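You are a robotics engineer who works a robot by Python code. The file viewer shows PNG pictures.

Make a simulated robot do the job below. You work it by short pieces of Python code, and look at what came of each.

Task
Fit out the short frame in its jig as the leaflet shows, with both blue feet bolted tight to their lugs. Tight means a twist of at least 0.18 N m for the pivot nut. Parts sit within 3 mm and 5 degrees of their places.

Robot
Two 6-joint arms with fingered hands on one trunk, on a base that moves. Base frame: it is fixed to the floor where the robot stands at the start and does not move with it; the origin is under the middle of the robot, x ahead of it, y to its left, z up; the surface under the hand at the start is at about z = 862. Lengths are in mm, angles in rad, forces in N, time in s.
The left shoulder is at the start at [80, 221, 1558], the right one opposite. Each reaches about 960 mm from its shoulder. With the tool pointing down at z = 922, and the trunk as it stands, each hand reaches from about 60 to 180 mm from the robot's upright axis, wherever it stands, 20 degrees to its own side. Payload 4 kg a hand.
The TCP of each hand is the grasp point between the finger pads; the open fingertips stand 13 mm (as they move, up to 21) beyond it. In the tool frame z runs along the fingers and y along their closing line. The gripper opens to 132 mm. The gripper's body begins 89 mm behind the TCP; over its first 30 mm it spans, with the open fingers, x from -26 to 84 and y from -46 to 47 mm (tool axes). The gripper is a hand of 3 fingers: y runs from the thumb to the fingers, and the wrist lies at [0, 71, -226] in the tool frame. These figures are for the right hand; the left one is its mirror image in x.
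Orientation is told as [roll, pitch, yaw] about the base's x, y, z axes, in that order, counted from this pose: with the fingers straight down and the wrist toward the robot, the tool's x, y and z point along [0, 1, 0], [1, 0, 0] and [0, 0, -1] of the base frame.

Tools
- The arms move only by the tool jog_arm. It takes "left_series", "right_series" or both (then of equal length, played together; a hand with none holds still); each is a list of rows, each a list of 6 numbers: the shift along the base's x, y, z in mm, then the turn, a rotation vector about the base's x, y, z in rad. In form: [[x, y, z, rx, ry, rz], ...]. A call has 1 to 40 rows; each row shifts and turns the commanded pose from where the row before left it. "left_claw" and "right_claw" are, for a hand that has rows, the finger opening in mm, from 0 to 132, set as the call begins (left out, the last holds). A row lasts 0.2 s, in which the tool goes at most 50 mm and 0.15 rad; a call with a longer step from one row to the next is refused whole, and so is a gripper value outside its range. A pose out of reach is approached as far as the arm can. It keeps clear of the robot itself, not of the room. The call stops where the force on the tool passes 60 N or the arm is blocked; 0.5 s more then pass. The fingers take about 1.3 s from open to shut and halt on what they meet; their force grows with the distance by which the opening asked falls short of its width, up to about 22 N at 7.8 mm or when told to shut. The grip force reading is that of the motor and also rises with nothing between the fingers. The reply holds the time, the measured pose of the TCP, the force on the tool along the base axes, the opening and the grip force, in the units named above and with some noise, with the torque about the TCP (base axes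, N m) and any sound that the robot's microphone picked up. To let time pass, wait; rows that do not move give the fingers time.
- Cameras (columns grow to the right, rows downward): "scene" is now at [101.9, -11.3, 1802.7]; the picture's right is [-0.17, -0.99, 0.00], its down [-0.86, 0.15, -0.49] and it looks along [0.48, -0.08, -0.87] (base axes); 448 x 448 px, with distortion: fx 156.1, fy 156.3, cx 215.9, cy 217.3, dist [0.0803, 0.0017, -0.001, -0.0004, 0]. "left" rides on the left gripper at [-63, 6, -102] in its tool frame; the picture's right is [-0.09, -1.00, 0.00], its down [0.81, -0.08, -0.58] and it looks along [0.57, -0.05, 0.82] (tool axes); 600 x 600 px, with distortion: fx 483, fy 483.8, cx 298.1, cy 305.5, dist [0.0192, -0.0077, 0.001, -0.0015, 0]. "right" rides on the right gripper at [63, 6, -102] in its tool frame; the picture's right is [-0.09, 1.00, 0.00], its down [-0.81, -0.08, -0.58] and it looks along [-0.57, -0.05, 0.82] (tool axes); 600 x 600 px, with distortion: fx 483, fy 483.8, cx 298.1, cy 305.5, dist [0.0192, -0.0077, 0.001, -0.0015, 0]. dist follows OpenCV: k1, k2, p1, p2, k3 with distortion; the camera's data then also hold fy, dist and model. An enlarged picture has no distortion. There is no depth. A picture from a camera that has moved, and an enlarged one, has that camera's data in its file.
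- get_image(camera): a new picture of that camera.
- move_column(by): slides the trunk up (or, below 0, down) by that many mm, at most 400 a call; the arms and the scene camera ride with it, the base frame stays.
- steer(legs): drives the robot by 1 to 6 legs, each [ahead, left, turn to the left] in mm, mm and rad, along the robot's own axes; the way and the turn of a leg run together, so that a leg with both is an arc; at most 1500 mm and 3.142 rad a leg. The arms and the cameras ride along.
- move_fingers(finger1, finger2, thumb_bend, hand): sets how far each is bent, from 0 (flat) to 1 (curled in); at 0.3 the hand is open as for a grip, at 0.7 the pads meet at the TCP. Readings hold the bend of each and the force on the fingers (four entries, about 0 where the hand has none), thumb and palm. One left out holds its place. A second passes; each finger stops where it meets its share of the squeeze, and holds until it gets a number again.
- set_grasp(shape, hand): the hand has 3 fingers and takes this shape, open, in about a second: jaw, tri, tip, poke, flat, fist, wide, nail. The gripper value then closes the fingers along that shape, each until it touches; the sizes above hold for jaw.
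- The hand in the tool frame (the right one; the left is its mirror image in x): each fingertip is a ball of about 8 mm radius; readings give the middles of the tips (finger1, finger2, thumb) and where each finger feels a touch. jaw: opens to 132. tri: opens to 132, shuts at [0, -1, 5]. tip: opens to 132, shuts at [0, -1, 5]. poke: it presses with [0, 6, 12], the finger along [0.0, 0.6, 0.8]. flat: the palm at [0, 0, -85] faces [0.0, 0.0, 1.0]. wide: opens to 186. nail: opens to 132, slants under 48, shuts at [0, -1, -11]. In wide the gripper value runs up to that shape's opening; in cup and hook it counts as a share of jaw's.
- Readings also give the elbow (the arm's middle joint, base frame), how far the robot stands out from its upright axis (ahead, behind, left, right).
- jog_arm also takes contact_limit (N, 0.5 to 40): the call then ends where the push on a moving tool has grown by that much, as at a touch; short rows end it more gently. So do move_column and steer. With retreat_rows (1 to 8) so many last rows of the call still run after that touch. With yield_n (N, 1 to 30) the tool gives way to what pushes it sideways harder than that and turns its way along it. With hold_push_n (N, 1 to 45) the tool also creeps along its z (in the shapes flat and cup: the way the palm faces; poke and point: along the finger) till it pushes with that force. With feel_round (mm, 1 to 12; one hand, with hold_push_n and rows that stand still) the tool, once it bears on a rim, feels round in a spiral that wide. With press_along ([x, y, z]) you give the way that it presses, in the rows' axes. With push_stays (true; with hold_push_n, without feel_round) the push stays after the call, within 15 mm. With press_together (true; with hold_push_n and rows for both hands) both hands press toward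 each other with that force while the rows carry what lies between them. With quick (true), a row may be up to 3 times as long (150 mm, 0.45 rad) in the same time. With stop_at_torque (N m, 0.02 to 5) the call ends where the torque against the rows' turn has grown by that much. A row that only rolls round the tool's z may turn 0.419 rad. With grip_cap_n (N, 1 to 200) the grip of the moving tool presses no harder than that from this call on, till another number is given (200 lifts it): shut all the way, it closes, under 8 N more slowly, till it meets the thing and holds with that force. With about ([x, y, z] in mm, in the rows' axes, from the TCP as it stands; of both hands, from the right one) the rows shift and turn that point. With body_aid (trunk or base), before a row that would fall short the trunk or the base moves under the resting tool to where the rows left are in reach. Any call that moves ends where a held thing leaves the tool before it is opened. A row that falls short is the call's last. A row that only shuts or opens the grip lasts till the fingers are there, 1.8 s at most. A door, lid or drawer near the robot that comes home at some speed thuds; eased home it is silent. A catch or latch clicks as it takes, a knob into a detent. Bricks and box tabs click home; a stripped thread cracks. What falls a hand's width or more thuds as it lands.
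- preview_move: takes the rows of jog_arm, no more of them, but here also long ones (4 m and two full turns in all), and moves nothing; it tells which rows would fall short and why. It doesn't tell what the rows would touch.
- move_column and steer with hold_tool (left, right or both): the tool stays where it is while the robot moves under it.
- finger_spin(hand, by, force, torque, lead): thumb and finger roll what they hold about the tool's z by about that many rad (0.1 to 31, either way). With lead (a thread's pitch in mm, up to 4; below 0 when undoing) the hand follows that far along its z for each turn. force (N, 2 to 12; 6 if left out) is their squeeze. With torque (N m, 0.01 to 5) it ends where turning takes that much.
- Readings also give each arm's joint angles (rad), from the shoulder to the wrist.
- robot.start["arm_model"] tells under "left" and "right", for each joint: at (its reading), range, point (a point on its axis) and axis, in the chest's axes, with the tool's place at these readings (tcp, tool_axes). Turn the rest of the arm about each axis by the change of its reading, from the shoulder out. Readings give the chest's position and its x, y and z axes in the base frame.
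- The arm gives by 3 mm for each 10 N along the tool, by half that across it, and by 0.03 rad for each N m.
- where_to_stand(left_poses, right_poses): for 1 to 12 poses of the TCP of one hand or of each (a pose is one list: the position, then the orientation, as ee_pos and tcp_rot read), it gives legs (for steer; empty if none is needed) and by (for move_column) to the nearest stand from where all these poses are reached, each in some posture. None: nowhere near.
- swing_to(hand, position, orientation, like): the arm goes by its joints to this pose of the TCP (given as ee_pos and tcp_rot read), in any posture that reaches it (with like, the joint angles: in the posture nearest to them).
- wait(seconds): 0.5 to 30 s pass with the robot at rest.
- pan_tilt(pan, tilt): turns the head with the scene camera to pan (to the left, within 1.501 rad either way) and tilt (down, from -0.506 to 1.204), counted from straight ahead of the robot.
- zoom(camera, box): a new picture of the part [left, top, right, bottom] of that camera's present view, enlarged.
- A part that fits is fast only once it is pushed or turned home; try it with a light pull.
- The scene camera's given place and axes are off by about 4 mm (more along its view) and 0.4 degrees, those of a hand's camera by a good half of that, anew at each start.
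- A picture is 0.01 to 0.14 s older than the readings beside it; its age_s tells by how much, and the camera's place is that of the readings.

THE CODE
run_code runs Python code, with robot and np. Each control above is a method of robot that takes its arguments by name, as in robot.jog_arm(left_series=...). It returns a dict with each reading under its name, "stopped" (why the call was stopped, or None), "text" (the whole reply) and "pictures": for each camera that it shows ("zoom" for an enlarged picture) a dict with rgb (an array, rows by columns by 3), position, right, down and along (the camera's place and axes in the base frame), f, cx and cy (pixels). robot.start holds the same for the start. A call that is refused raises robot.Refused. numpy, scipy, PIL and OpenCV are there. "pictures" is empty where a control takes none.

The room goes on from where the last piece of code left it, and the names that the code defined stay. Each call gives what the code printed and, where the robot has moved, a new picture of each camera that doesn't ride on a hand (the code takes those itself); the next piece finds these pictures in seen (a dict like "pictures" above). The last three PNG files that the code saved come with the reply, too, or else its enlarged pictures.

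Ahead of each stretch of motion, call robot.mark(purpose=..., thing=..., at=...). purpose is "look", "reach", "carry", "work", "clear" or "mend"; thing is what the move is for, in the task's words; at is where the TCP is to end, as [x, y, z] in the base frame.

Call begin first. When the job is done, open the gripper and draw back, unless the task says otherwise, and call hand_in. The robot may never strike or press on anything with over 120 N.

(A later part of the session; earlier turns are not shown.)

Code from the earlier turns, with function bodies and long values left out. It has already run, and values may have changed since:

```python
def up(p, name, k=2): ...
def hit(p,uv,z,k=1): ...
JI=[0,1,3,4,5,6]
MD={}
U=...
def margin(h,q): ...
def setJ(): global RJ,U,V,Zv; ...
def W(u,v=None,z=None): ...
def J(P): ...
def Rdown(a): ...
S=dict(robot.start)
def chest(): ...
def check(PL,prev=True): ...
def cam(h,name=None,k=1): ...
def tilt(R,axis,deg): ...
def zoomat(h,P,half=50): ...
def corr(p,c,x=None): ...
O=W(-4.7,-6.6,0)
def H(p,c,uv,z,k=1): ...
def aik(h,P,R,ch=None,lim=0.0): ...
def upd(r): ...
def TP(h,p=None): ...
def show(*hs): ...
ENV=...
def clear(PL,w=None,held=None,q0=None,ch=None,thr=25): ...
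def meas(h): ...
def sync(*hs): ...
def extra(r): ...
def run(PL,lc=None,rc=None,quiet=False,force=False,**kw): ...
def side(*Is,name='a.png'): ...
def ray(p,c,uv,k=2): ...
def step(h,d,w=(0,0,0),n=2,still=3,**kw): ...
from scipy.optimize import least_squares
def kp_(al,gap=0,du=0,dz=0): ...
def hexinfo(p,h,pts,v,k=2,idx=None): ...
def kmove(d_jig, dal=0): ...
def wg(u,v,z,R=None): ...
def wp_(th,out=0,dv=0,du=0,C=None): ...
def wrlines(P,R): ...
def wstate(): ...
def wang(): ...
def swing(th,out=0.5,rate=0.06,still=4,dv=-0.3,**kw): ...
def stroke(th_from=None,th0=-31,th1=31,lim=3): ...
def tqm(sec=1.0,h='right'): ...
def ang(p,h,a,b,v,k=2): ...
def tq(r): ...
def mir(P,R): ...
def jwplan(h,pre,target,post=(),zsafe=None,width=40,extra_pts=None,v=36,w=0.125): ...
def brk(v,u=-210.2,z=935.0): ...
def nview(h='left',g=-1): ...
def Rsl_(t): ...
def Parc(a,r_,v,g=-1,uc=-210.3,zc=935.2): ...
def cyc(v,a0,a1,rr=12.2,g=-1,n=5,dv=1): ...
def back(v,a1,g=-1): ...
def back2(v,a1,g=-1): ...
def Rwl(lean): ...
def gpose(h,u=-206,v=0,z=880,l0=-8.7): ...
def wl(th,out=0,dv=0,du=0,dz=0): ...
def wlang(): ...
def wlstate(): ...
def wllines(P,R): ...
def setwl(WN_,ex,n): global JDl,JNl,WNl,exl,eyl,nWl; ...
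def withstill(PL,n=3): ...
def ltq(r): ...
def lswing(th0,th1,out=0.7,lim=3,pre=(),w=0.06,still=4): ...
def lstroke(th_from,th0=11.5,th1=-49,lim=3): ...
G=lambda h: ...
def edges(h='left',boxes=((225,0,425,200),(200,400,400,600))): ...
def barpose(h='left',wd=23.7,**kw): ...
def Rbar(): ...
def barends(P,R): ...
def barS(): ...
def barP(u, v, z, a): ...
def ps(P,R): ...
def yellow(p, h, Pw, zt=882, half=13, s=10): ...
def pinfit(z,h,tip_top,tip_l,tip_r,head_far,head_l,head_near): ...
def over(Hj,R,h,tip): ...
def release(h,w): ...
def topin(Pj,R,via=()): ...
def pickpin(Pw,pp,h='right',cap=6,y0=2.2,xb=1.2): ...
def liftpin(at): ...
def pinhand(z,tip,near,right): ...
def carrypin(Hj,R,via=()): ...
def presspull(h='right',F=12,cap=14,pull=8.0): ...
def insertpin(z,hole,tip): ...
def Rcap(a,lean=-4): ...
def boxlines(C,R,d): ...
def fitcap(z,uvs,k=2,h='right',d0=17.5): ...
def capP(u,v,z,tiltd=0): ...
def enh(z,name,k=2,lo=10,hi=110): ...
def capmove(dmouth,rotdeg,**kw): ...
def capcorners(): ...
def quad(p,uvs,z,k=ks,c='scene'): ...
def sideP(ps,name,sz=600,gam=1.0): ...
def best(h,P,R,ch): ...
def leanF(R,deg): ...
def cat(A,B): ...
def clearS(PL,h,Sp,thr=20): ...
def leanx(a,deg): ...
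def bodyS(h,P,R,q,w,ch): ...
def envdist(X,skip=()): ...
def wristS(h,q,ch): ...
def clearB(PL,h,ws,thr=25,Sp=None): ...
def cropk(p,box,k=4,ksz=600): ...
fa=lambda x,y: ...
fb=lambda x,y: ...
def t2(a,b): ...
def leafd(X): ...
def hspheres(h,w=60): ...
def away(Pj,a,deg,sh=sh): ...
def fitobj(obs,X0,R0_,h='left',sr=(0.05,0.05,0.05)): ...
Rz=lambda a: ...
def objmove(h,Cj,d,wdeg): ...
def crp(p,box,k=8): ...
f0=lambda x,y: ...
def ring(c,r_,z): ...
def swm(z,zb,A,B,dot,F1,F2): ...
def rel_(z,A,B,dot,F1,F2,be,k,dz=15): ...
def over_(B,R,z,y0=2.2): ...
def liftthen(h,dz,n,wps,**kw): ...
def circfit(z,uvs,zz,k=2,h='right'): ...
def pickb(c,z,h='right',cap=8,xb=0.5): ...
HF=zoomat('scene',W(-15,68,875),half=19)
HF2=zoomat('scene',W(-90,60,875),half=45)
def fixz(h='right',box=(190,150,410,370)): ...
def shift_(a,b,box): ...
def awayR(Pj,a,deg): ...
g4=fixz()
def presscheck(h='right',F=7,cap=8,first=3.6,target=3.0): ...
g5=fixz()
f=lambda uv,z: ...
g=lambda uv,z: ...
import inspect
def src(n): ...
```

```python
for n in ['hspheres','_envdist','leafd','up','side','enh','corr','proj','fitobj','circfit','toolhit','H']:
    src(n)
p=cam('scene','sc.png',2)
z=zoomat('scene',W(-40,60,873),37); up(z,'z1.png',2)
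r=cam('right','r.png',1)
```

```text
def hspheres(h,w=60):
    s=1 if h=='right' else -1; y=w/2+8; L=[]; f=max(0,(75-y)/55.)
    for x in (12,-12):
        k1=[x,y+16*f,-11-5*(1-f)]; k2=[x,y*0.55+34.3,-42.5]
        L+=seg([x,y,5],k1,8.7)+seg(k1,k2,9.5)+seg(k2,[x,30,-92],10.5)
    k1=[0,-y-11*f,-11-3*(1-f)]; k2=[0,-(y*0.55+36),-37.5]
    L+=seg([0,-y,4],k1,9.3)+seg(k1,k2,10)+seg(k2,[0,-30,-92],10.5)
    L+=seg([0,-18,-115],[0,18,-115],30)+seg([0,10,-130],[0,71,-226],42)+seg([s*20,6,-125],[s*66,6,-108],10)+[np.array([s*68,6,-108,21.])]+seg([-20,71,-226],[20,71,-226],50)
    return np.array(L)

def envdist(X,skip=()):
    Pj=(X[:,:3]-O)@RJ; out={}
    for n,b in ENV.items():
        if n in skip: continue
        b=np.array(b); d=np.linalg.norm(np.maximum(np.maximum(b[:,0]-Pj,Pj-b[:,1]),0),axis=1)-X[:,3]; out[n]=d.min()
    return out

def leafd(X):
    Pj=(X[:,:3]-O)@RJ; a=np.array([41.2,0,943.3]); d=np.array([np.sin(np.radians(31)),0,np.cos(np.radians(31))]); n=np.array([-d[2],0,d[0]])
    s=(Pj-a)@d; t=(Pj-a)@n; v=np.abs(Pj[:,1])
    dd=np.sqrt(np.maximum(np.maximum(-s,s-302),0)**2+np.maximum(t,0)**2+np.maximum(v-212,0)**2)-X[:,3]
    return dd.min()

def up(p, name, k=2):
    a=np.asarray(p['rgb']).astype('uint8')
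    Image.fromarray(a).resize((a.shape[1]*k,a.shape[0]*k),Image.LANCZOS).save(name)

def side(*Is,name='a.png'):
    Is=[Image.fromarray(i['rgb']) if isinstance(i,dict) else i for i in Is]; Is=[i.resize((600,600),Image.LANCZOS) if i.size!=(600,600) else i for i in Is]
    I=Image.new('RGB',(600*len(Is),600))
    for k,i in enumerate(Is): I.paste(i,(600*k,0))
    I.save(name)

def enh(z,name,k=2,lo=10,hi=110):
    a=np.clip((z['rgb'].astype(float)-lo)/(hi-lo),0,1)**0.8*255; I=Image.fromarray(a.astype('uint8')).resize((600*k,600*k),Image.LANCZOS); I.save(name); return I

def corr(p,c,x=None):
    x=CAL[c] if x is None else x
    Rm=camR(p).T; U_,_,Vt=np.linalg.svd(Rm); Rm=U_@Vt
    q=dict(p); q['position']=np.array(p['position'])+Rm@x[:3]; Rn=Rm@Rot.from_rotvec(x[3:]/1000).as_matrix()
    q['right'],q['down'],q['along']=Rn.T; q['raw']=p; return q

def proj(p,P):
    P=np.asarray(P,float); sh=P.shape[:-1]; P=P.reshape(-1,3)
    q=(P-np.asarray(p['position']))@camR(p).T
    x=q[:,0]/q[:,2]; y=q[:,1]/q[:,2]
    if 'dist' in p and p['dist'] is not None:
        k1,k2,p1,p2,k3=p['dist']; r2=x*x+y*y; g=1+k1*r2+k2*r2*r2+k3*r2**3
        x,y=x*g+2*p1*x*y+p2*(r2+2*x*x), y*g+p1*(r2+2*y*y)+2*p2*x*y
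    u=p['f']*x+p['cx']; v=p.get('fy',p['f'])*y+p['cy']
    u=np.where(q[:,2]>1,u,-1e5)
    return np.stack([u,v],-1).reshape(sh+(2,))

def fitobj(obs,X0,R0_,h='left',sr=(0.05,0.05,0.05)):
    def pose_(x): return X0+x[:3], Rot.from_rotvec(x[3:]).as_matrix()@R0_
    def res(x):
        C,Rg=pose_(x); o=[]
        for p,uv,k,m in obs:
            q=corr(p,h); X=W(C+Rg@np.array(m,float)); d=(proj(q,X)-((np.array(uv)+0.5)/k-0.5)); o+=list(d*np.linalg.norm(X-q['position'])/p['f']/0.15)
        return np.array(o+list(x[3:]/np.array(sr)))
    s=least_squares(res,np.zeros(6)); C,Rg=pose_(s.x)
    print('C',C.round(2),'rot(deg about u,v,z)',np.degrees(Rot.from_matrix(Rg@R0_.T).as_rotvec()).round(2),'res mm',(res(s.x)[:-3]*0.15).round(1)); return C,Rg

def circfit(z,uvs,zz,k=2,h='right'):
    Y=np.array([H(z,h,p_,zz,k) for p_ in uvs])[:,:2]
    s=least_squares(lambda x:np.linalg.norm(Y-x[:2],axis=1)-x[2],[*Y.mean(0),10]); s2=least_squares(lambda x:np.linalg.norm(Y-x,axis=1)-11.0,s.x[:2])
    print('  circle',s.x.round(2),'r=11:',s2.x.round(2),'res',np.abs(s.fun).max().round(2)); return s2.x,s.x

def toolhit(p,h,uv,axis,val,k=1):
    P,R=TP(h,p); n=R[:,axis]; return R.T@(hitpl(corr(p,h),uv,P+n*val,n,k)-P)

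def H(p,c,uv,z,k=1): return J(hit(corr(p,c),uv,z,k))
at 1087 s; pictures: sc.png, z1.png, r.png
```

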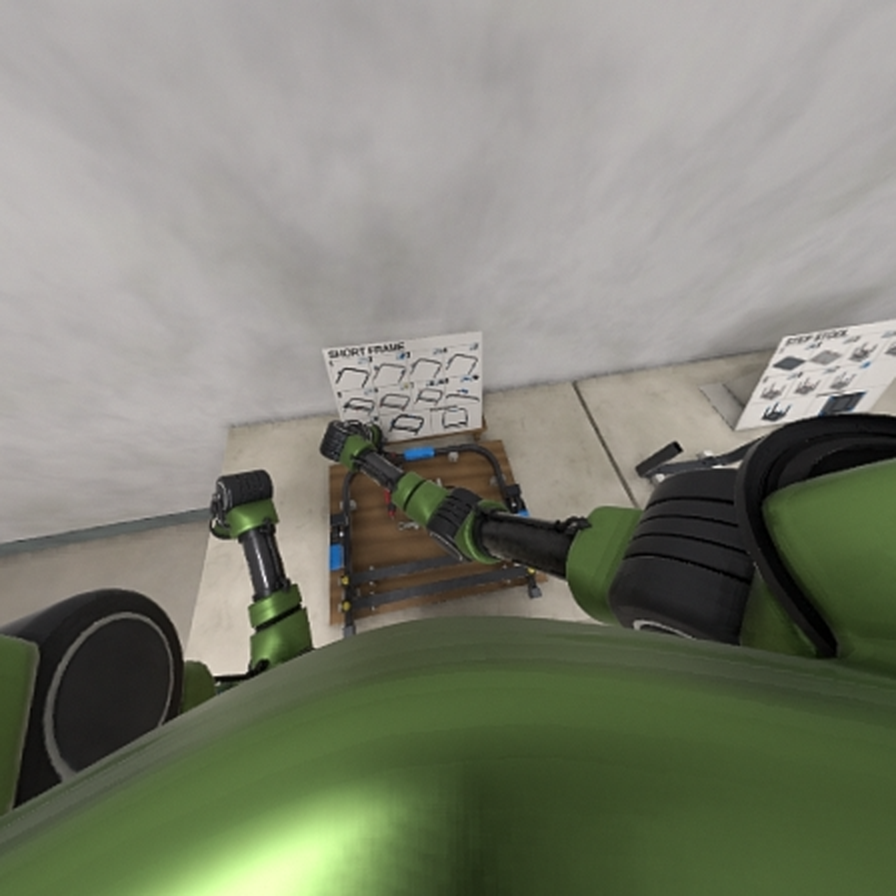

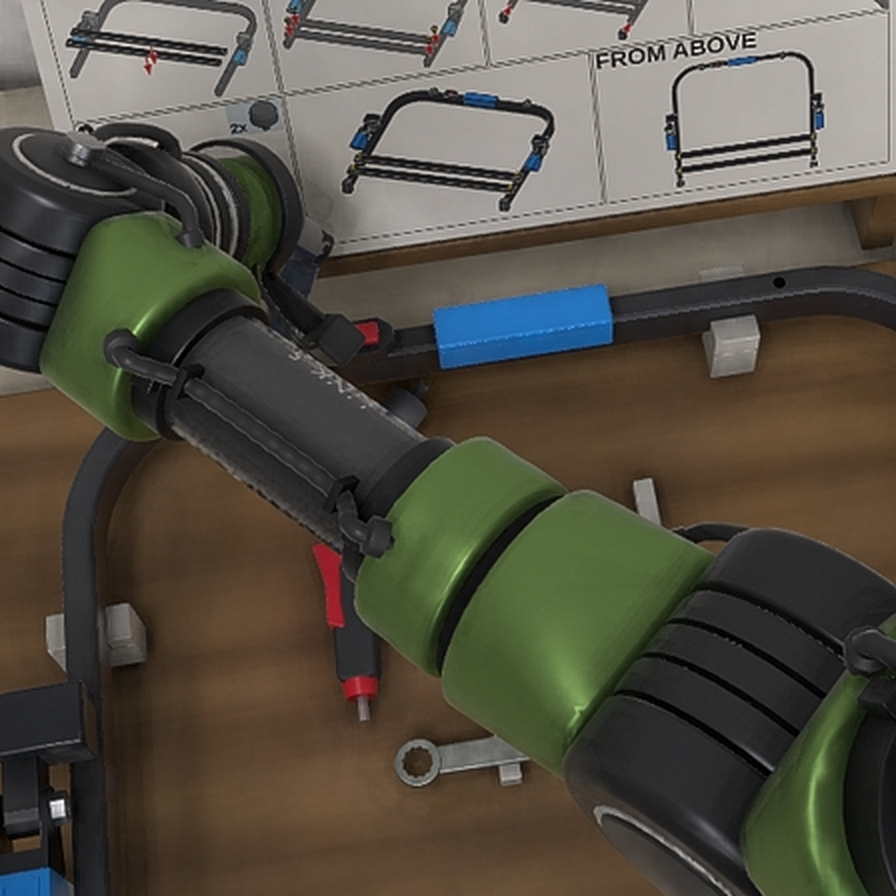

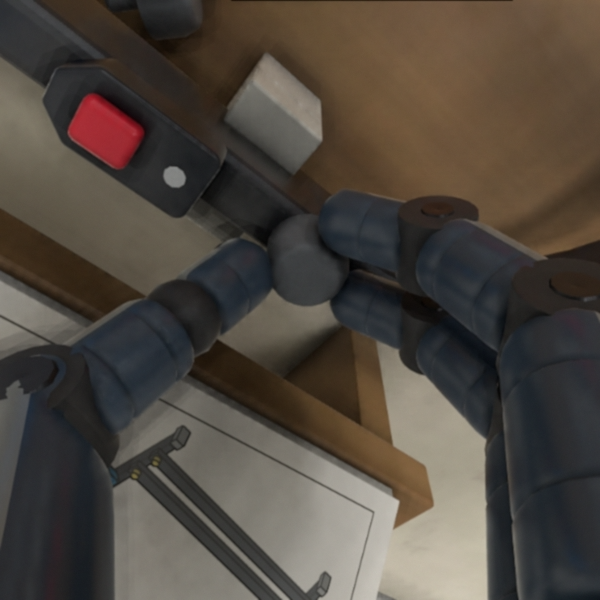

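```python
np.set_printoptions(precision=2,suppress=True,linewidth=200)
def Rlean(L,th,camlow=True,h='right'):
    # hand leans th deg toward azimuth L; closing line horizontal; camera on lower/upper side
    a=L-90 if (camlow==(h=='right')) else L+90
    ax=RJ@np.array([-np.sin(np.radians(L)),np.cos(np.radians(L)),0])
    return tilt(Rdown(a),ax,th)
R=Rlean(225,45); print(RJ.T@R)
def sols(h,Pj,R):
    return [(q[JI].round(2).tolist(),round(margin(h,q),2)) for q in aik(h,W(*Pj),R)]
print('now',np.array(S['right_joint angles'])[JI], MD['right']['rng'][JI].tolist())
print('drag'); 
for a in (135,160,180,200): print(a,sols('right',(-25,67,892),tilt(Rdown(a),V,-45)))
print('vertical at drag end')
for a in range(0,360,30): print(a,sols('right',(-52,98,877),Rdown(a)))
print('vertical at free spot')
for a in range(0,360,30): print(a,sols('right',(-60,-150,877),Rdown(a)))
print('pick camera up')
for L in range(90,300,30): print(L,sols('right',(-60,-150,877),Rlean(L,45,False)))
print('pick camera low')
for L in range(90,300,30): print(L,sols('right',(-60,-150,877),Rlean(L,45,True)))
print('insert camera low')
for L in (135,180,210,225,240): print(L,sols('right',(-1,-136,930),Rlean(L,45,True)))
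print('insert camera up')
for L in (120,135,150,180): print(L,sols('right',(-1,-136,930),Rlean(L,45,False)))
```

```text
[[-0.5  -0.71  0.5 ]
 [-0.5   0.71  0.5 ]
 [-0.71 -0.   -0.71]]
now [-0.74  0.42  1.05 -0.73 -1.46 -1.53] [[-1.8675, 1.8675], [-1.15192, 2.16421], [0.03491, 2.56563], [-2.86234, 2.86234], [-2.00713, 2.00713], [-3.00197, 3.00197]]
drag
135 [([-0.9, 0.07, 1.08, 1.7, 1.31, 2.49], np.float64(0.52)), ([-0.9, 0.07, 1.08, -1.44, -1.31, -0.66], np.float64(0.69))]
160 [([-0.88, 0.01, 1.11, 1.47, 1.1, 2.26], np.float64(0.75)), ([-0.88, 0.01, 1.11, -1.67, -1.1, -0.89], np.float64(0.91))]
180 [([-0.83, -0.04, 1.16, 1.29, 0.88, 2.08], np.float64(0.92)), ([-0.83, -0.04, 1.16, -1.85, -0.88, -1.06], np.float64(1.02))]
200 [([-0.77, -0.09, 1.22, 1.12, 0.62, 1.93], np.float64(1.06)), ([-0.77, -0.09, 1.22, -2.02, -0.62, -1.21], np.float64(0.84))]
vertical at drag end
0 [([-0.52, 0.55, 0.65, -2.81, 1.82, -2.64], np.float64(0.06)), ([-0.52, 0.55, 0.65, 0.34, -1.82, 0.5], np.float64(0.19))]
30 [([-0.58, 0.62, 0.53, 0.04, -1.85, 0.06], np.float64(0.16))]
60 [([-0.65, 0.58, 0.6, -0.26, -1.83, -0.38], np.float64(0.17))]
90 [([-0.7, 0.47, 0.79, 2.62, 1.74, 2.32], np.float64(0.24)), ([-0.7, 0.47, 0.79, -0.52, -1.74, -0.82], np.float64(0.27))]
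120 [([-0.74, 0.34, 0.99, 2.46, 1.53, 1.89], np.float64(0.4)), ([-0.74, 0.34, 0.99, -0.68, -1.53, -1.26], np.float64(0.48))]
150 [([-0.73, 0.22, 1.17, 2.44, 1.23, 1.45], np.float64(0.43)), ([-0.73, 0.22, 1.17, -0.71, -1.23, -1.69], np.float64(0.78))]
180 [([-0.68, 0.13, 1.28, 2.6, 0.92, 0.91], np.float64(0.26)), ([-0.68, 0.13, 1.28, -0.54, -0.92, -2.23], np.float64(0.77))]
210 []
240 [([-0.52, 0.11, 1.31, -2.69, 0.84, -0.73], np.float64(0.17)), ([-0.52, 0.11, 1.31, 0.45, -0.84, 2.41], np.float64(0.59))]
270 [([-0.46, 0.19, 1.2, -2.46, 1.14, -1.32], np.float64(0.41)), ([-0.46, 0.19, 1.2, 0.68, -1.14, 1.82], np.float64(0.86))]
300 [([-0.44, 0.3, 1.04, -2.44, 1.45, -1.77], np.float64(0.42)), ([-0.44, 0.3, 1.04, 0.7, -1.45, 1.37], np.float64(0.55))]
330 [([-0.47, 0.43, 0.85, -2.57, 1.69, -2.2], np.float64(0.29)), ([-0.47, 0.43, 0.85, 0.57, -1.69, 0.94], np.float64(0.32))]
vertical at free spot
0 []
30 []
60 [([-0.18, 0.16, 1.25, 2.61, 1.86, 2.24], np.float64(0.14)), ([-0.18, 0.16, 1.25, -0.53, -1.86, -0.9], np.float64(0.14))]
90 [([-0.22, 0.06, 1.36, 2.46, 1.61, 1.83], np.float64(0.4)), ([-0.22, 0.06, 1.36, -0.68, -1.61, -1.31], np.float64(0.4))]
120 [([-0.22, -0.04, 1.48, 2.45, 1.28, 1.42], np.float64(0.42)), ([-0.22, -0.04, 1.48, -0.7, -1.28, -1.72], np.float64(0.73))]
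150 [([-0.16, -0.12, 1.56, 2.61, 0.94, 0.89], np.float64(0.25)), ([-0.16, -0.12, 1.56, -0.53, -0.94, -2.25], np.float64(0.75))]
180 []
210 [([0.06, -0.13, 1.57, -2.67, 0.89, -0.77], np.float64(0.19)), ([0.06, -0.13, 1.57, 0.47, -0.89, 2.37], np.float64(0.63))]
240 [([0.13, -0.05, 1.5, -2.46, 1.22, -1.34], np.float64(0.4)), ([0.13, -0.05, 1.5, 0.68, -1.22, 1.8], np.float64(0.79))]
270 [([0.14, 0.04, 1.39, -2.45, 1.55, -1.76], np.float64(0.41)), ([0.14, 0.04, 1.39, 0.69, -1.55, 1.38], np.float64(0.46))]
300 [([0.11, 0.14, 1.27, -2.57, 1.82, -2.17], np.float64(0.18)), ([0.11, 0.14, 1.27, 0.57, -1.82, 0.97], np.float64(0.18))]
330 [([0.04, 0.21, 1.17, -2.81, 2.0, -2.61], np.float64(0.0)), ([0.04, 0.21, 1.17, 0.34, -2.0, 0.53], np.float64(0.0))]
pick camera up
90 [([-0.51, 0.03, 1.19, 2.05, 1.09, 0.69], np.float64(0.81)), ([-0.51, 0.03, 1.19, -1.09, -1.09, -2.46], np.float64(0.55))]
120 [([-0.45, -0.2, 1.44, 2.1, 0.61, 0.33], np.float64(0.77)), ([-0.45, -0.2, 1.44, -1.05, -0.61, -2.81], np.float64(0.19))]
150 [([-0.17, -0.35, 1.55, -2.53, 0.26, -1.69], np.float64(0.33)), ([-0.17, -0.35, 1.55, 0.61, -0.26, 1.45], np.float64(0.8))]
180 [([0.23, -0.31, 1.52, -2.04, 0.99, -2.64], np.float64(0.36)), ([0.23, -0.31, 1.52, 1.11, -0.99, 0.5], np.float64(0.85))]
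210 [([0.41, -0.11, 1.35, -2.18, 1.58, -2.97], np.float64(0.03)), ([0.41, -0.11, 1.35, 0.96, -1.58, 0.17], np.float64(0.43))]
240 [([0.4, 0.15, 1.05, -2.43, 1.92, 2.96], np.float64(0.05)), ([0.4, 0.15, 1.05, 0.71, -1.92, -0.19], np.float64(0.09))]
270 [([0.3, 0.46, 0.58, -2.78, 1.98, 2.52], np.float64(0.03)), ([0.3, 0.46, 0.58, 0.36, -1.98, -0.62], np.float64(0.03))]
pick camera low
90 [([-0.37, 0.54, 0.43, 2.85, 1.93, -2.43], np.float64(0.02)), ([-0.37, 0.54, 0.43, -0.3, -1.93, 0.71], np.float64(0.07))]
120 [([-0.48, 0.19, 0.99, 2.48, 1.95, -2.88], np.float64(0.06)), ([-0.48, 0.19, 0.99, -0.66, -1.95, 0.26], np.float64(0.06))]
150 [([-0.51, -0.07, 1.31, -0.92, -1.66, -0.11], np.float64(0.35))]
180 [([-0.37, -0.28, 1.5, 2.05, 1.12, 2.71], np.float64(0.29)), ([-0.37, -0.28, 1.5, -1.09, -1.12, -0.43], np.float64(0.87))]
210 [([0.01, -0.35, 1.55, 2.24, 0.37, 2.06], np.float64(0.63)), ([0.01, -0.35, 1.55, -0.91, -0.37, -1.08], np.float64(0.8))]
240 [([0.34, -0.24, 1.47, -2.15, 0.51, -0.23], np.float64(0.72)), ([0.34, -0.24, 1.47, 1.0, -0.51, 2.91], np.float64(0.09))]
270 [([0.43, -0.01, 1.24, -2.05, 1.02, -0.63], np.float64(0.81)), ([0.43, -0.01, 1.24, 1.09, -1.02, 2.51], np.float64(0.5))]
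insert camera low
135 [([-0.47, 0.17, 1.19, -0.85, -1.9, -0.07], np.float64(0.11))]
180 [([-0.34, -0.18, 1.58, 2.12, 1.18, 2.52], np.float64(0.48)), ([-0.34, -0.18, 1.58, -1.02, -1.18, -0.62], np.float64(0.83))]
210 [([-0.05, -0.26, 1.65, 2.46, 0.54, 1.83], np.float64(0.41)), ([-0.05, -0.26, 1.65, -0.69, -0.54, -1.31], np.float64(0.89))]
225 [([0.11, -0.23, 1.62, 0.05, -0.4, -2.2], np.float64(0.8))]
240 [([0.23, -0.15, 1.56, -2.46, 0.55, 0.16], np.float64(0.41)), ([0.23, -0.15, 1.56, 0.69, -0.55, -2.98], np.float64(0.02))]
insert camera up
120 [([-0.41, -0.1, 1.5, 2.3, 0.68, 0.07], np.float64(0.56))]
135 [([-0.32, -0.19, 1.59, 2.68, 0.46, -0.45], np.float64(0.18)), ([-0.32, -0.19, 1.59, -0.46, -0.46, 2.69], np.float64(0.31))]
150 [([-0.18, -0.25, 1.64, -2.8, 0.42, -1.4], np.float64(0.06)), ([-0.18, -0.25, 1.64, 0.34, -0.42, 1.74], np.float64(0.9))]
180 [([0.14, -0.22, 1.61, -2.14, 1.01, -2.4], np.float64(0.6)), ([0.14, -0.22, 1.61, 1.0, -1.01, 0.74], np.float64(0.93))]
at 1087 s; pictures: none, as the robot has not moved
```

```python
ENV.pop('tools')
ENV.update({'bow':[(-9,7),(-180,180),(888.6,921)],'blkL':[(-23,-8),(97,121),(0,902)],'blkR':[(-23,-8),(-122,-98),(0,902)],
 'railL':[(-240,-82),(34,44),(0,885)],'railR':[(-240,-82),(-49,-40),(0,885)],'handle':[(-200,-94),(64,120),(0,903)],'shaft':[(-124,-114),(-82,70),(886,897)],
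 'wrench':[(-215,-190),(-95,75),(0,893)],'blkLegR':[(-140,-114),(-225,-205),(0,902)],'blkLegL':[(-140,-114),(205,225),(0,902)],'bumpL':[(-12,10),(123,146),(920,935)]})
def dirv(a): return np.array([np.cos(np.radians(a)),np.sin(np.radians(a)),0.])
def pinchframe(th,y0=16.75):
    c=np.array([-12,2*y0,1.]); c/=np.linalg.norm(c); e1=np.array([0,0,-1.]); e1=e1-c*(e1@c); e1/=np.linalg.norm(e1); e2=np.cross(c,e1); e2*=np.sign(e2[0])
    t=np.cos(np.radians(th))*e1-np.sin(np.radians(th))*e2; n=np.sin(np.radians(th))*e1+np.cos(np.radians(th))*e2
    return t,n,c,np.array([-6,-0.3,4.5])
def pickpose(C,tdeg,th):
    t,n,c,M=pinchframe(th); A=np.array([t,n,np.cross(t,n)]).T; tw=RJ@dirv(tdeg); B=np.array([tw,Zv,np.cross(tw,Zv)]).T
    R=B@A.T; return W(*C)-R@M,R
def inspose(C,L,th):
    t,n,c,M=pinchframe(th); A=np.array([t,n,np.cross(t,n)]).T; lw=RJ@dirv(L); B=np.array([Zv,lw,np.cross(Zv,lw)]).T
    R=B@A.T; return W(*C)-R@M,R
def near(P,R,w,h='right',thr=20,fam=-1,q=None):
    qs=[x for x in aik(h,P,R) if x[5]*fam>0] if q is None else [q]
    if not qs: return 'no ik'
    d=envdist(bodyS(h,P,R,qs[0],w,chest()))
    return qs[0][JI].round(2).tolist(),{k:round(float(v),1) for k,v in d.items() if v<thr}
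for dist in (30,40,48,56,64):
  for th in (40,45,52):
    C=np.array([-16.6,64.6,873.4])+dist*dirv(227)
    print(dist,th,C[:2],near(*pickpose(C,137,th),26))
for L in (180,195,210,225):
  for th in (40,45,52):
    print('ins',L,th,near(*inspose([-1,-135.8,926],L,th),20))
```

```text
30 40 [-37.06  42.66] ([-0.83, 0.06, 1.19, -0.8, -0.71, 3.0], {'table': 12.0, 'board': 0.6, 'bow': 9.3, 'bluegrip': 16.2, 'blkL': -2.1, 'railL': 7.2, 'handle': 15.6, 'shaft': 18.2})
30 45 [-37.06  42.66] ([-0.78, 0.04, 1.25, -0.63, -0.7, 2.88], {'table': 12.1, 'board': 0.7, 'bow': 8.3, 'bluegrip': 15.8, 'blkL': -3.2, 'railL': 9.3})
30 52 [-37.06  42.66] ([-0.72, 0.03, 1.32, -0.4, -0.71, 2.71], {'table': 12.2, 'board': 0.8, 'bow': 6.8, 'bluegrip': 15.7, 'switch': 15.9, 'blkL': -4.7, 'railL': 12.3})
40 40 [-43.88  35.35] ([-0.83, 0.03, 1.22, -0.79, -0.71, 2.99], {'table': 12.0, 'board': 0.6, 'bow': 15.4, 'blkL': 5.5, 'railL': 10.5, 'handle': 16.6, 'shaft': 12.7})
40 45 [-43.88  35.35] ([-0.78, 0.02, 1.28, -0.63, -0.7, 2.87], {'table': 12.1, 'board': 0.7, 'bow': 14.6, 'blkL': 4.4, 'railL': 12.3, 'shaft': 16.2})
40 52 [-43.88  35.35] ([-0.72, 0.0, 1.35, -0.4, -0.71, 2.7], {'table': 12.2, 'board': 0.8, 'bow': 13.4, 'blkL': 2.8, 'railL': 14.8})
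48 40 [-49.34  29.5 ] ([-0.83, 0.01, 1.25, -0.79, -0.71, 2.99], {'table': 12.0, 'board': 0.6, 'blkL': 12.0, 'railL': 15.7, 'handle': 16.6, 'shaft': 8.8})
48 45 [-49.34  29.5 ] ([-0.78, -0.01, 1.31, -0.63, -0.7, 2.87], {'table': 12.1, 'board': 0.7, 'bow': 19.8, 'blkL': 11.2, 'railL': 17.2, 'shaft': 12.4})
48 52 [-49.34  29.5 ] ([-0.72, -0.02, 1.37, -0.39, -0.71, 2.7], {'table': 12.2, 'board': 0.8, 'bow': 18.7, 'blkL': 10.2, 'railL': 18.4, 'shaft': 17.2})
56 40 [-54.79  23.64] ([-0.83, -0.01, 1.28, -0.79, -0.72, 2.99], {'table': 12.0, 'board': 0.6, 'blkL': 19.3, 'handle': 13.6, 'shaft': 5.7})
56 45 [-54.79  23.64] ([-0.78, -0.03, 1.33, -0.62, -0.71, 2.87], {'table': 12.1, 'board': 0.7, 'blkL': 18.7, 'handle': 19.4, 'shaft': 8.8})
56 52 [-54.79  23.64] ([-0.71, -0.04, 1.39, -0.39, -0.71, 2.7], {'table': 12.2, 'board': 0.8, 'blkL': 17.9, 'shaft': 12.9})
64 40 [-60.25  17.79] ([-0.83, -0.04, 1.3, -0.79, -0.72, 2.99], {'table': 12.0, 'board': 0.6, 'handle': 9.6, 'shaft': 2.0})
64 45 [-60.25  17.79] ([-0.78, -0.05, 1.36, -0.62, -0.71, 2.86], {'table': 12.1, 'board': 0.7, 'handle': 15.1, 'shaft': 4.6})
64 52 [-60.25  17.79] ([-0.71, -0.06, 1.42, -0.39, -0.71, 2.69], {'table': 12.2, 'board': 0.8, 'shaft': 8.2})
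ins 180 40 ([-0.32, -0.21, 1.6, -1.12, -1.01, -0.89], {'bow': -4.1, 'cornR': 12.9, 'blkR': 0.7})
ins 180 45 ([-0.33, -0.23, 1.56, -1.23, -0.98, -0.73], {'bow': -4.1, 'cornR': 12.4, 'blkR': -0.7})
ins 180 52 ([-0.35, -0.25, 1.5, -1.4, -0.96, -0.5], {'bow': -4.1, 'cornR': 11.7, 'blkR': -2.4})
ins 195 40 ([-0.16, -0.27, 1.64, -1.03, -0.65, -1.14], {'bow': -4.1, 'cornR': 12.5, 'blkR': 3.1})
ins 195 45 ([-0.16, -0.29, 1.61, -1.19, -0.58, -0.93], {'bow': -4.1, 'cornR': 11.9, 'blkR': 1.7})
ins 195 52 ([-0.15, -0.3, 1.54, -1.5, -0.52, -0.56], {'legR': 14.9, 'bow': -4.1, 'cornR': 10.9, 'blkR': -0.6, 'blkLegR': 17.8})
ins 210 40 ([0.02, -0.27, 1.64, -0.51, -0.33, -1.81], {'bow': -3.9, 'cornR': 15.0, 'blkR': 7.0})
ins 210 45 ([0.04, -0.28, 1.6, -0.61, -0.21, -1.67], {'legR': 11.6, 'bow': -3.9, 'cornR': 13.9, 'blkR': 5.7})
ins 210 52 ([0.08, -0.29, 1.54, -1.65, -0.06, -0.57], {'legR': -4.5, 'bow': -3.8, 'cornR': 12.3, 'blkR': 3.5, 'blkLegR': 16.5})
ins 225 40 no ik
ins 225 45 ([0.21, -0.22, 1.56, 0.98, -0.34, 2.89], {'legR': 11.9, 'bow': -1.8, 'cornR': 16.2, 'shelf': 16.6, 'leaflet': 16.1, 'blkR': 10.2})
ins 225 52 ([0.26, -0.22, 1.48, 1.49, -0.36, 2.44], {'legR': -3.0, 'bow': -1.8, 'cornR': 5.3, 'boxR': 11.9, 'shelf': 17.7, 'leaflet': 17.5, 'blkR': 8.1})
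at 1087 s; pictures: none, as the robot has not moved
```

```python
for L in (225,230,235,240,250):
  for th in (35,40,45):
    print('ins',L,th,near(*inspose([-1,-135.8,927],L,th),20,thr=22))
for tdeg in (125,137,150,165):
  for th in (35,40,45):
    print('pick',tdeg,th,near(*pickpose([-49,29.5,873.4],tdeg,th),26,thr=16))
print(S['right_fingertips'],S['right_width'])
def Rstroke(a=82,lean=24): 
    ax=RJ@dirv(a+180); return tilt(Rdown(a),ax,lean)
R=Rstroke(); print(RJ.T@R)
for a,lean in ((90,15),(90,22),(82,24),(75,28)):
  R=Rstroke(a,lean)
  for B in ([-17.6,68.4,892.4],[-30,55,891],[-56,27,890]):
    P=W(*B)-R@np.array([-12,20,5.]); print(a,lean,B,near(P,R,24,thr=14))
```

```text
ins 225 35 ([0.13, -0.21, 1.63, 0.34, -0.43, -2.85], {'bow': -1.1, 'shelf': 15.0, 'leaflet': 13.9, 'blkR': 13.7})
ins 225 40 no ik
ins 225 45 ([0.21, -0.22, 1.56, 0.97, -0.34, 2.9], {'legR': 12.9, 'bow': -1.1, 'cornR': 17.1, 'shelf': 16.6, 'leaflet': 16.1, 'blkR': 10.6})
ins 230 35 no ik
ins 230 40 ([0.21, -0.19, 1.58, 0.81, -0.46, 2.97], {'bow': -0.3, 'cornR': 21.7, 'shelf': 13.7, 'leaflet': 12.5, 'blkR': 13.7})
ins 230 45 ([0.25, -0.19, 1.53, 1.09, -0.45, 2.74], {'legR': 14.5, 'bow': -0.3, 'cornR': 15.4, 'shelf': 14.4, 'leaflet': 13.5, 'blkR': 12.2})
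ins 235 35 ([0.21, -0.16, 1.59, 0.7, -0.56, 2.99], {'bow': 0.4, 'cornR': 20.3, 'shelf': 10.7, 'leaflet': 9.3, 'blkR': 16.2})
ins 235 40 ([0.25, -0.16, 1.55, 0.93, -0.55, 2.81], {'bow': 0.4, 'cornR': 17.8, 'shelf': 11.4, 'leaflet': 10.1, 'blkR': 15.3})
ins 235 45 ([0.29, -0.16, 1.5, 1.15, -0.56, 2.63], {'legR': 16.7, 'bow': 0.4, 'cornR': 13.6, 'shelf': 12.0, 'leaflet': 10.8, 'blkR': 13.7})
ins 240 35 ([0.24, -0.13, 1.56, 0.81, -0.64, 2.84], {'bow': 1.1, 'cornR': 16.5, 'shelf': 8.8, 'leaflet': 7.2, 'blkR': 16.5})
ins 240 40 ([0.28, -0.13, 1.52, 1.0, -0.65, 2.7], {'bow': 1.1, 'cornR': 13.9, 'shelf': 9.3, 'leaflet': 7.7, 'blkR': 16.4})
ins 240 45 ([0.32, -0.12, 1.47, 1.19, -0.66, 2.56], {'legR': 21.1, 'bow': 1.1, 'cornR': 10.1, 'shelf': 9.8, 'leaflet': 8.3, 'blkR': 15.1})
ins 250 35 ([0.28, -0.06, 1.5, 0.94, -0.81, 2.63], {'bow': 0.2, 'cornR': 9.9, 'shelf': 5.6, 'leaflet': 3.6, 'blkR': 17.2})
ins 250 40 ([0.32, -0.05, 1.44, 1.08, -0.83, 2.54], {'bow': -0.2, 'cornR': 7.3, 'shelf': 5.8, 'leaflet': 3.8, 'blkR': 17.1})
ins 250 45 ([0.36, -0.04, 1.38, 1.22, -0.86, 2.45], {'bow': -0.7, 'cornR': 4.3, 'shelf': 6.0, 'leaflet': 3.9, 'blkR': 17.1})
pick 125 35 ([-0.88, 0.14, 1.04, -1.0, -0.89, -2.98], {'table': 11.9, 'board': 0.5, 'bow': 13.0, 'blkL': 1.9, 'railL': 6.8, 'handle': 9.1, 'shaft': 4.9})
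pick 125 40 no ik
pick 125 45 no ik
pick 137 35 no ik
pick 137 40 ([-0.82, 0.01, 1.25, -0.79, -0.71, 2.99], {'table': 12.0, 'board': 0.6, 'blkL': 11.7, 'railL': 15.6, 'shaft': 9.1})
pick 137 45 ([-0.78, -0.01, 1.31, -0.63, -0.7, 2.87], {'table': 12.1, 'board': 0.7, 'blkL': 10.9, 'shaft': 12.6})
pick 150 35 ([-0.82, -0.08, 1.29, -0.81, -0.54, 2.82], {'table': 11.9, 'board': 0.5, 'handle': 0.7, 'shaft': 7.6})
pick 150 40 ([-0.77, -0.08, 1.35, -0.58, -0.55, 2.63], {'table': 12.0, 'board': 0.6, 'handle': 6.8, 'shaft': 11.8})
pick 150 45 ([-0.73, -0.09, 1.39, -0.37, -0.58, 2.46], {'table': 12.1, 'board': 0.7, 'handle': 12.6, 'shaft': 15.7})
pick 165 35 ([-0.71, -0.17, 1.39, -0.3, -0.34, 2.12], {'table': 11.9, 'board': 0.5, 'handle': -9.0, 'shaft': 11.0})
pick 165 40 ([-0.67, -0.16, 1.43, -0.06, -0.43, 1.92], {'table': 12.0, 'board': 0.6, 'handle': -3.6})
pick 165 45 ([-0.63, -0.15, 1.46, 0.11, -0.53, 1.8], {'table': 12.1, 'board': 0.7, 'handle': 1.3})
[[11.6, 13.8, 5.4], [-12.1, 14.0, 4.9], [-0.4, -15.0, 4.3]] 14.4
[[-0.9   0.14  0.4 ]
 [ 0.13  0.99 -0.06]
 [-0.41 -0.   -0.91]]
90 15 [-17.6, 68.4, 892.4] ([-0.67, 0.24, 1.17, -0.68, -1.7, -0.78], {'bow': -0.1, 'bluegrip': 10.2, 'switch': 4.3, 'blkL': 4.4})
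90 15 [-30, 55, 891] ([-0.67, 0.18, 1.24, -0.68, -1.7, -0.8], {'board': 13.7, 'bow': 12.3})
90 15 [-56, 27, 890] ([-0.65, 0.08, 1.37, -0.69, -1.71, -0.83], {'board': 12.7, 'railL': -4.3, 'handle': 11.1})
90 22 [-17.6, 68.4, 892.4] ([-0.71, 0.18, 1.21, -0.74, -1.65, -0.68], {'board': 12.3, 'bow': -0.1, 'bluegrip': 11.0, 'switch': 7.0, 'blkL': 4.2})
90 22 [-30, 55, 891] ([-0.71, 0.13, 1.27, -0.74, -1.65, -0.69], {'board': 10.9, 'bow': 12.3})
90 22 [-56, 27, 890] ([-0.69, 0.03, 1.4, -0.75, -1.66, -0.71], {'board': 9.9, 'railL': -5.2, 'railR': 13.9, 'handle': 9.1})
82 24 [-17.6, 68.4, 892.4] ([-0.73, 0.22, 1.15, -0.72, -1.72, -0.52], {'board': 11.5, 'bow': -0.1, 'switch': 5.5, 'blkL': 3.4})
82 24 [-30, 55, 891] ([-0.73, 0.16, 1.22, -0.72, -1.73, -0.53], {'board': 10.1, 'bow': 12.3})
82 24 [-56, 27, 890] ([-0.72, 0.06, 1.35, -0.73, -1.74, -0.56], {'board': 9.1, 'railL': -5.5, 'handle': 5.4})
75 28 [-17.6, 68.4, 892.4] ([-0.77, 0.25, 1.09, -0.71, -1.77, -0.35], {'board': 10.0, 'bow': -0.1, 'switch': 4.9, 'blkL': 2.6})
75 28 [-30, 55, 891] ([-0.76, 0.19, 1.16, -0.71, -1.78, -0.36], {'board': 8.6, 'bow': 12.3})
75 28 [-56, 27, 890] ([-0.76, 0.08, 1.3, -0.72, -1.8, -0.38], {'board': 7.6, 'railL': -4.6, 'handle': 2.2, 'shaft': 13.5})
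at 1087 s; pictures: none, as the robot has not moved
```

```python
robot.mark(purpose='clear',thing='left bumper',at=list(W(-1,132,965)))
r=release('right',24); show('right'); print(S['right_fingertips'],S['right_touch'])
RS=Rstroke(90,20)
FT=np.array([-12,19.5,5.])
def ballpose(B,R,ft=None): return W(*B)-R@(FT if ft is None else ft),R
hov=ballpose([-30,68,925],RS)
PL=liftthen('right',28,2,[(W(-30,90,966),Rstroke(112,10)),hov],v=30,w=0.12)
check(PL); clearB(PL,'right',24,thr=16); clear(PL,thr=0)
```

```text
right J [ -0.12 131.92 937.92] err [-0.04  0.1   0.66] rot err [-0.05 -0.    0.  ] F [-0.05 -0.3   0.  ] T [0.   0.01 0.01] w 23.5 g 0.2 [0.0, 0.1, 0.1, 0.0, 0.0, 0.0] q [-0.74  0.42  1.05 -0.73 -1.46 -1.54]
 t 1088.6 stopped: None
[[12.0, 20.2, 5.1], [-11.3, 19.9, 5.7], [0.0, -21.0, 4.5]] [[7.1, 10.3, 6.3], [-7.9, 10.0, 6.4], [0.1, -9.2, 6.1]]
right 12 rows; end q [-0.72  0.15  1.36 -0.73 -1.76 -0.77] min margin 0.25@11 max err 0.000 dq 0.12
every row is in reach
right fingertips at the last pose, as now bent (base frame): [[820.0, -64.0, 918.0], [843.0, -60.0, 926.0], [838.0, -103.0, 923.0]]
right near: {'bow': (2, 0), 'shelf': (12, 0), 'leaflet': (10, 0), 'bluegrip': (15, 10), 'switch': (5, 0), 'bumpL': (-2, 0)}
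right near: {'bumpL': (-2, 0)}
arm-arm min 91 at row 2 of 12
at 1089 s; pictures: scene
```

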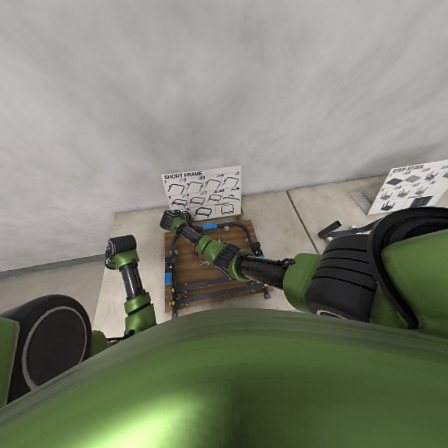

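```python
robot.mark(purpose='mend',thing='fallen bumper',at=list(hov[0]))
PL[ 'right'][0].extend([[0]*6]*2) if False else None
r=run(PL); show('right'); extra(r)
p=cam('right','r.png',1)
Z1=zoomat('right',W(-16,64,880),75); enh(Z1,'z1.png',2,10,140)
zs=zoomat('scene',W(-30,60,890),37); up(zs,'zs.png',2)
```

```text
right J [-44.01  47.08 926.34] err [-1.02 -1.42  0.74] rot err [-0.07  0.42  0.12] F [-0.94 -0.14 -0.7 ] T [0.01 0.01 0.  ] w 23.7 g 0.1 [0.1, 0.0, 0.0, 0.0, 0.0, 0.0] q [-0.73  0.15  1.37 -0.73 -1.77 -0.78]
 t 1091.4 stopped: None
right J [-44.01  47.08 926.34] err [-0.69 -0.86 -0.16] rot err [-0.03  0.12  0.04] F [-0.94 -0.14 -0.7 ] T [0.01 0.01 0.  ] w 23.7 g 0.1 [0.1, 0.0, 0.0, 0.0, 0.0, 0.0] q [-0.73  0.15  1.37 -0.73 -1.77 -0.78]
 t 1091.4 stopped: None
at 1091 s; pictures: scene, r.png, z1.png, zs.png
```

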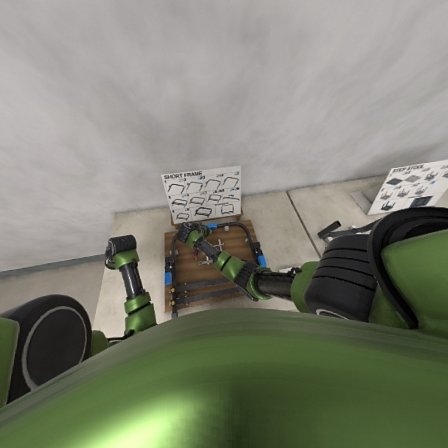

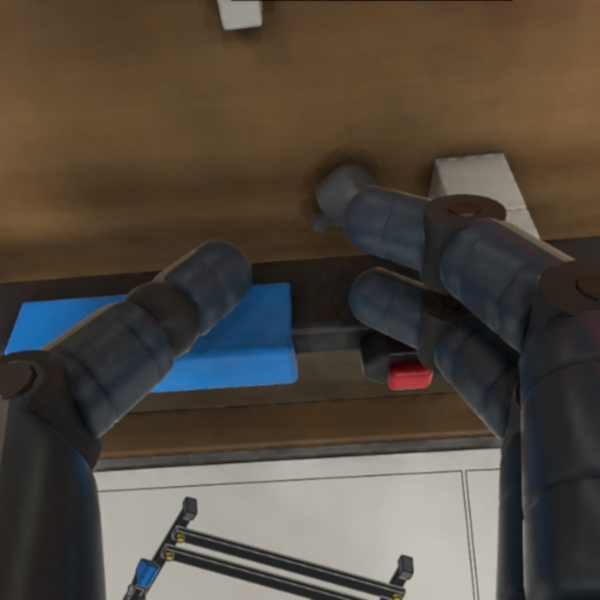

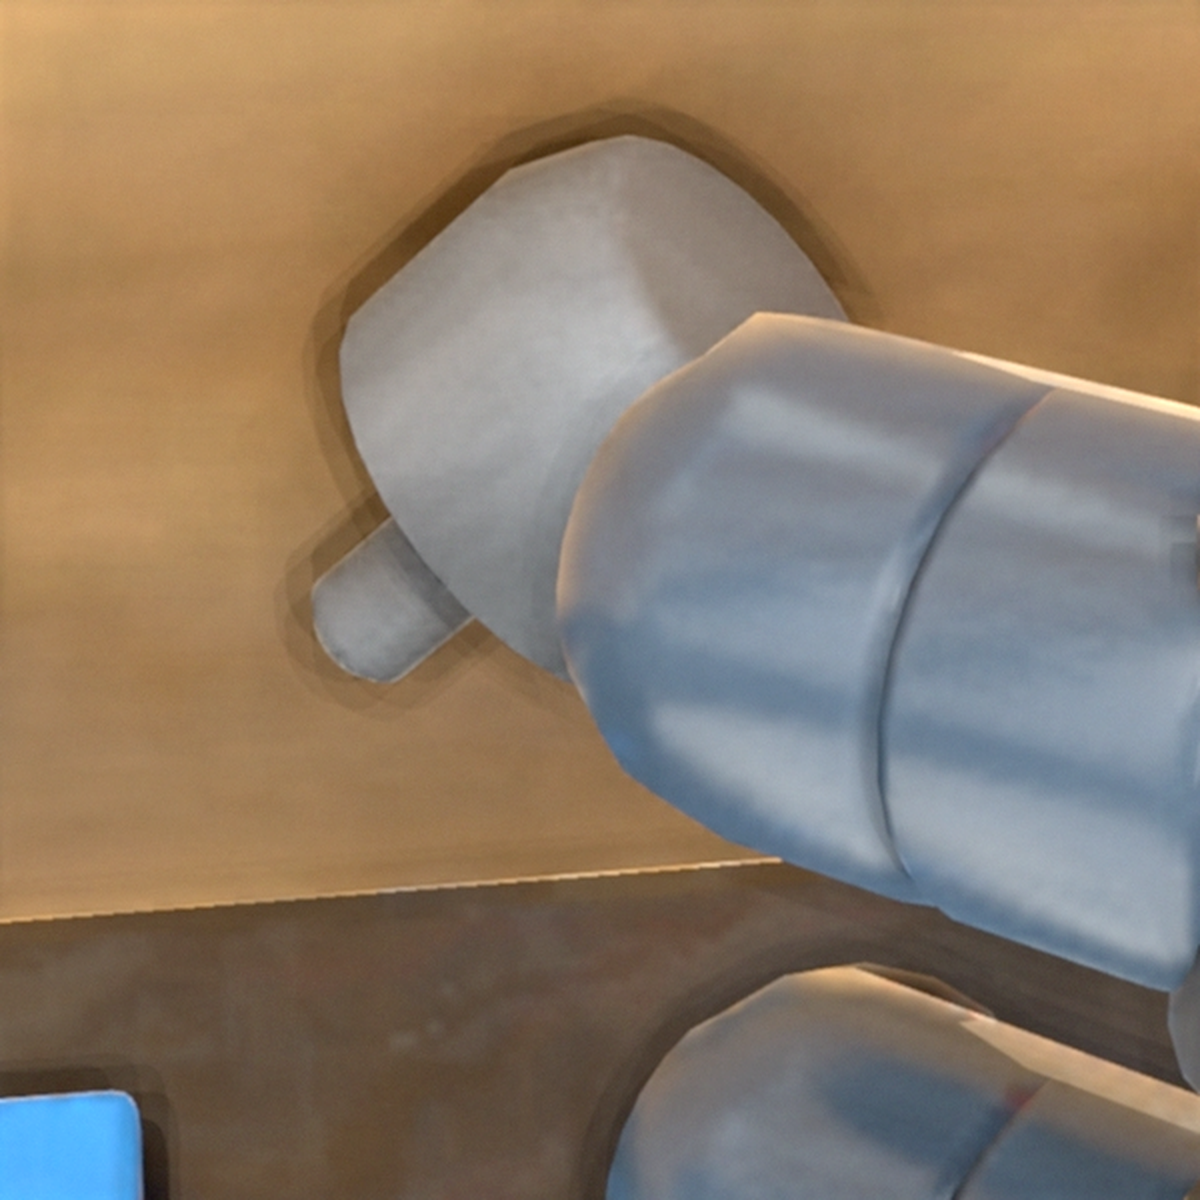

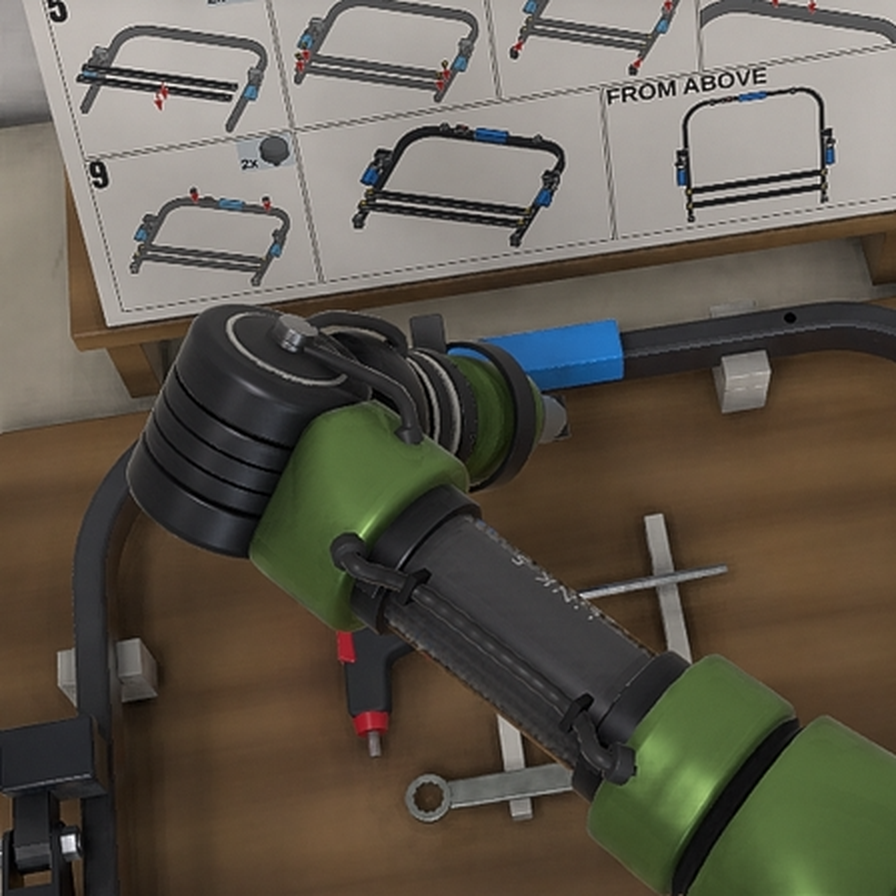

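```python
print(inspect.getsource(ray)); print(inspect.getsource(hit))
def sdpoly(p,poly):
    poly=np.array(poly,float); d=np.full(len(p),1e9); ins=np.ones(len(p),bool)
    for a,b in zip(poly,np.roll(poly,-1,0)):
        e=b-a; w=p-a; t=np.clip(w@e/(e@e),0,1); d=np.minimum(d,np.linalg.norm(w-t[:,None]*e,axis=1)); ins&=(e[0]*w[:,1]-e[1]*w[:,0])>=0
    return np.where(ins,-d,d)
HEADP=[(-11,0),(11,0),(11,9),(8.9,14),(-8.9,14),(-11,9)]; PEGP=[(-2.85,-10),(2.85,-10),(2.85,1),(-2.85,1)]
def rays(z,h,uvs,k=2):
    q=corr(z,h); o=J(q['position']); D=[]
    for uv in uvs:
        x=(np.array(uv)+0.5)/k-0.5; d=np.array(q['along'])+np.array(q['right'])*(x[0]-q['cx'])/q['f']+np.array(q['down'])*(x[1]-q['cy'])/q.get('fy',q['f']); d=d@RJ; D.append(d/np.linalg.norm(d))
    return o,np.array(D)
def silres(B,t,o,D,poly):
    out=[]
    for d in D:
        s0=(B-o)@d; X=o+np.outer(s0+np.linspace(-22,22,353),d)-B; ax=X@t; rr=np.linalg.norm(X-np.outer(ax,t),axis=1)
        out.append(sdpoly(np.c_[rr,ax],poly).min())
    return np.array(out)
def fitlying(z,head,peg,x0,h='right',zfix=873.4,k=2):
    o,D1=rays(z,h,head,k); _,D2=rays(z,h,peg,k) if len(peg) else (0,[])
    def f(x):
        B=np.array([x[0],x[1],zfix if zfix else x[3]]); t=dirv(x[2]); return np.r_[silres(B,t,o,D1,HEADP),silres(B,t,o,D2,PEGP)]
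    s=least_squares(f,x0 if zfix else list(x0)+[873.4],diff_step=None,x_scale=1,jac='3-point'); print(s.x.round(2),'res',s.fun.round(2)); return s.x
head=[(350,320),(430,242),(510,168),(570,150),(630,136),(690,155),(760,207),(820,278),(341,365),(355,445),(385,505),(500,640),(555,675)]
peg=[(315,587),(350,552),(315,620),(345,668),(385,682),(430,650)]
x1=fitlying(Z1,head,peg,[-13.4,61.4,137]); x2=fitlying(Z1,head,peg,[-13.4,61.4,137],zfix=None)
print('bow lower edge',[H(Z1,'right',uv,888.6,2) for uv in ((0,921),(400,890),(760,861))])
P,R=TP('right'); print([J(P+R@np.array(t)) for t in S['right_fingertips']])
print('bow top near edge',[H(p,'right',uv,920.6) for uv in ((300,329),(350,326))],'far',[H(p,'right',uv,920.6) for uv in ((300,352),(350,349))])
print('rail',[H(p,'right',uv,885) for uv in ((224,29),(261,26))],'block',[H(p,'right',uv,902) for uv in ((446,214),(525,208))],[H(p,'right',uv,862.4) for uv in ((435,158),(503,153))])
```

```text
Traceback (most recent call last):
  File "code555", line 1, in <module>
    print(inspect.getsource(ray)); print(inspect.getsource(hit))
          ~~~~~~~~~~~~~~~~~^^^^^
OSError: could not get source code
at 1091 s; pictures: none, as the robot has not moved
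```

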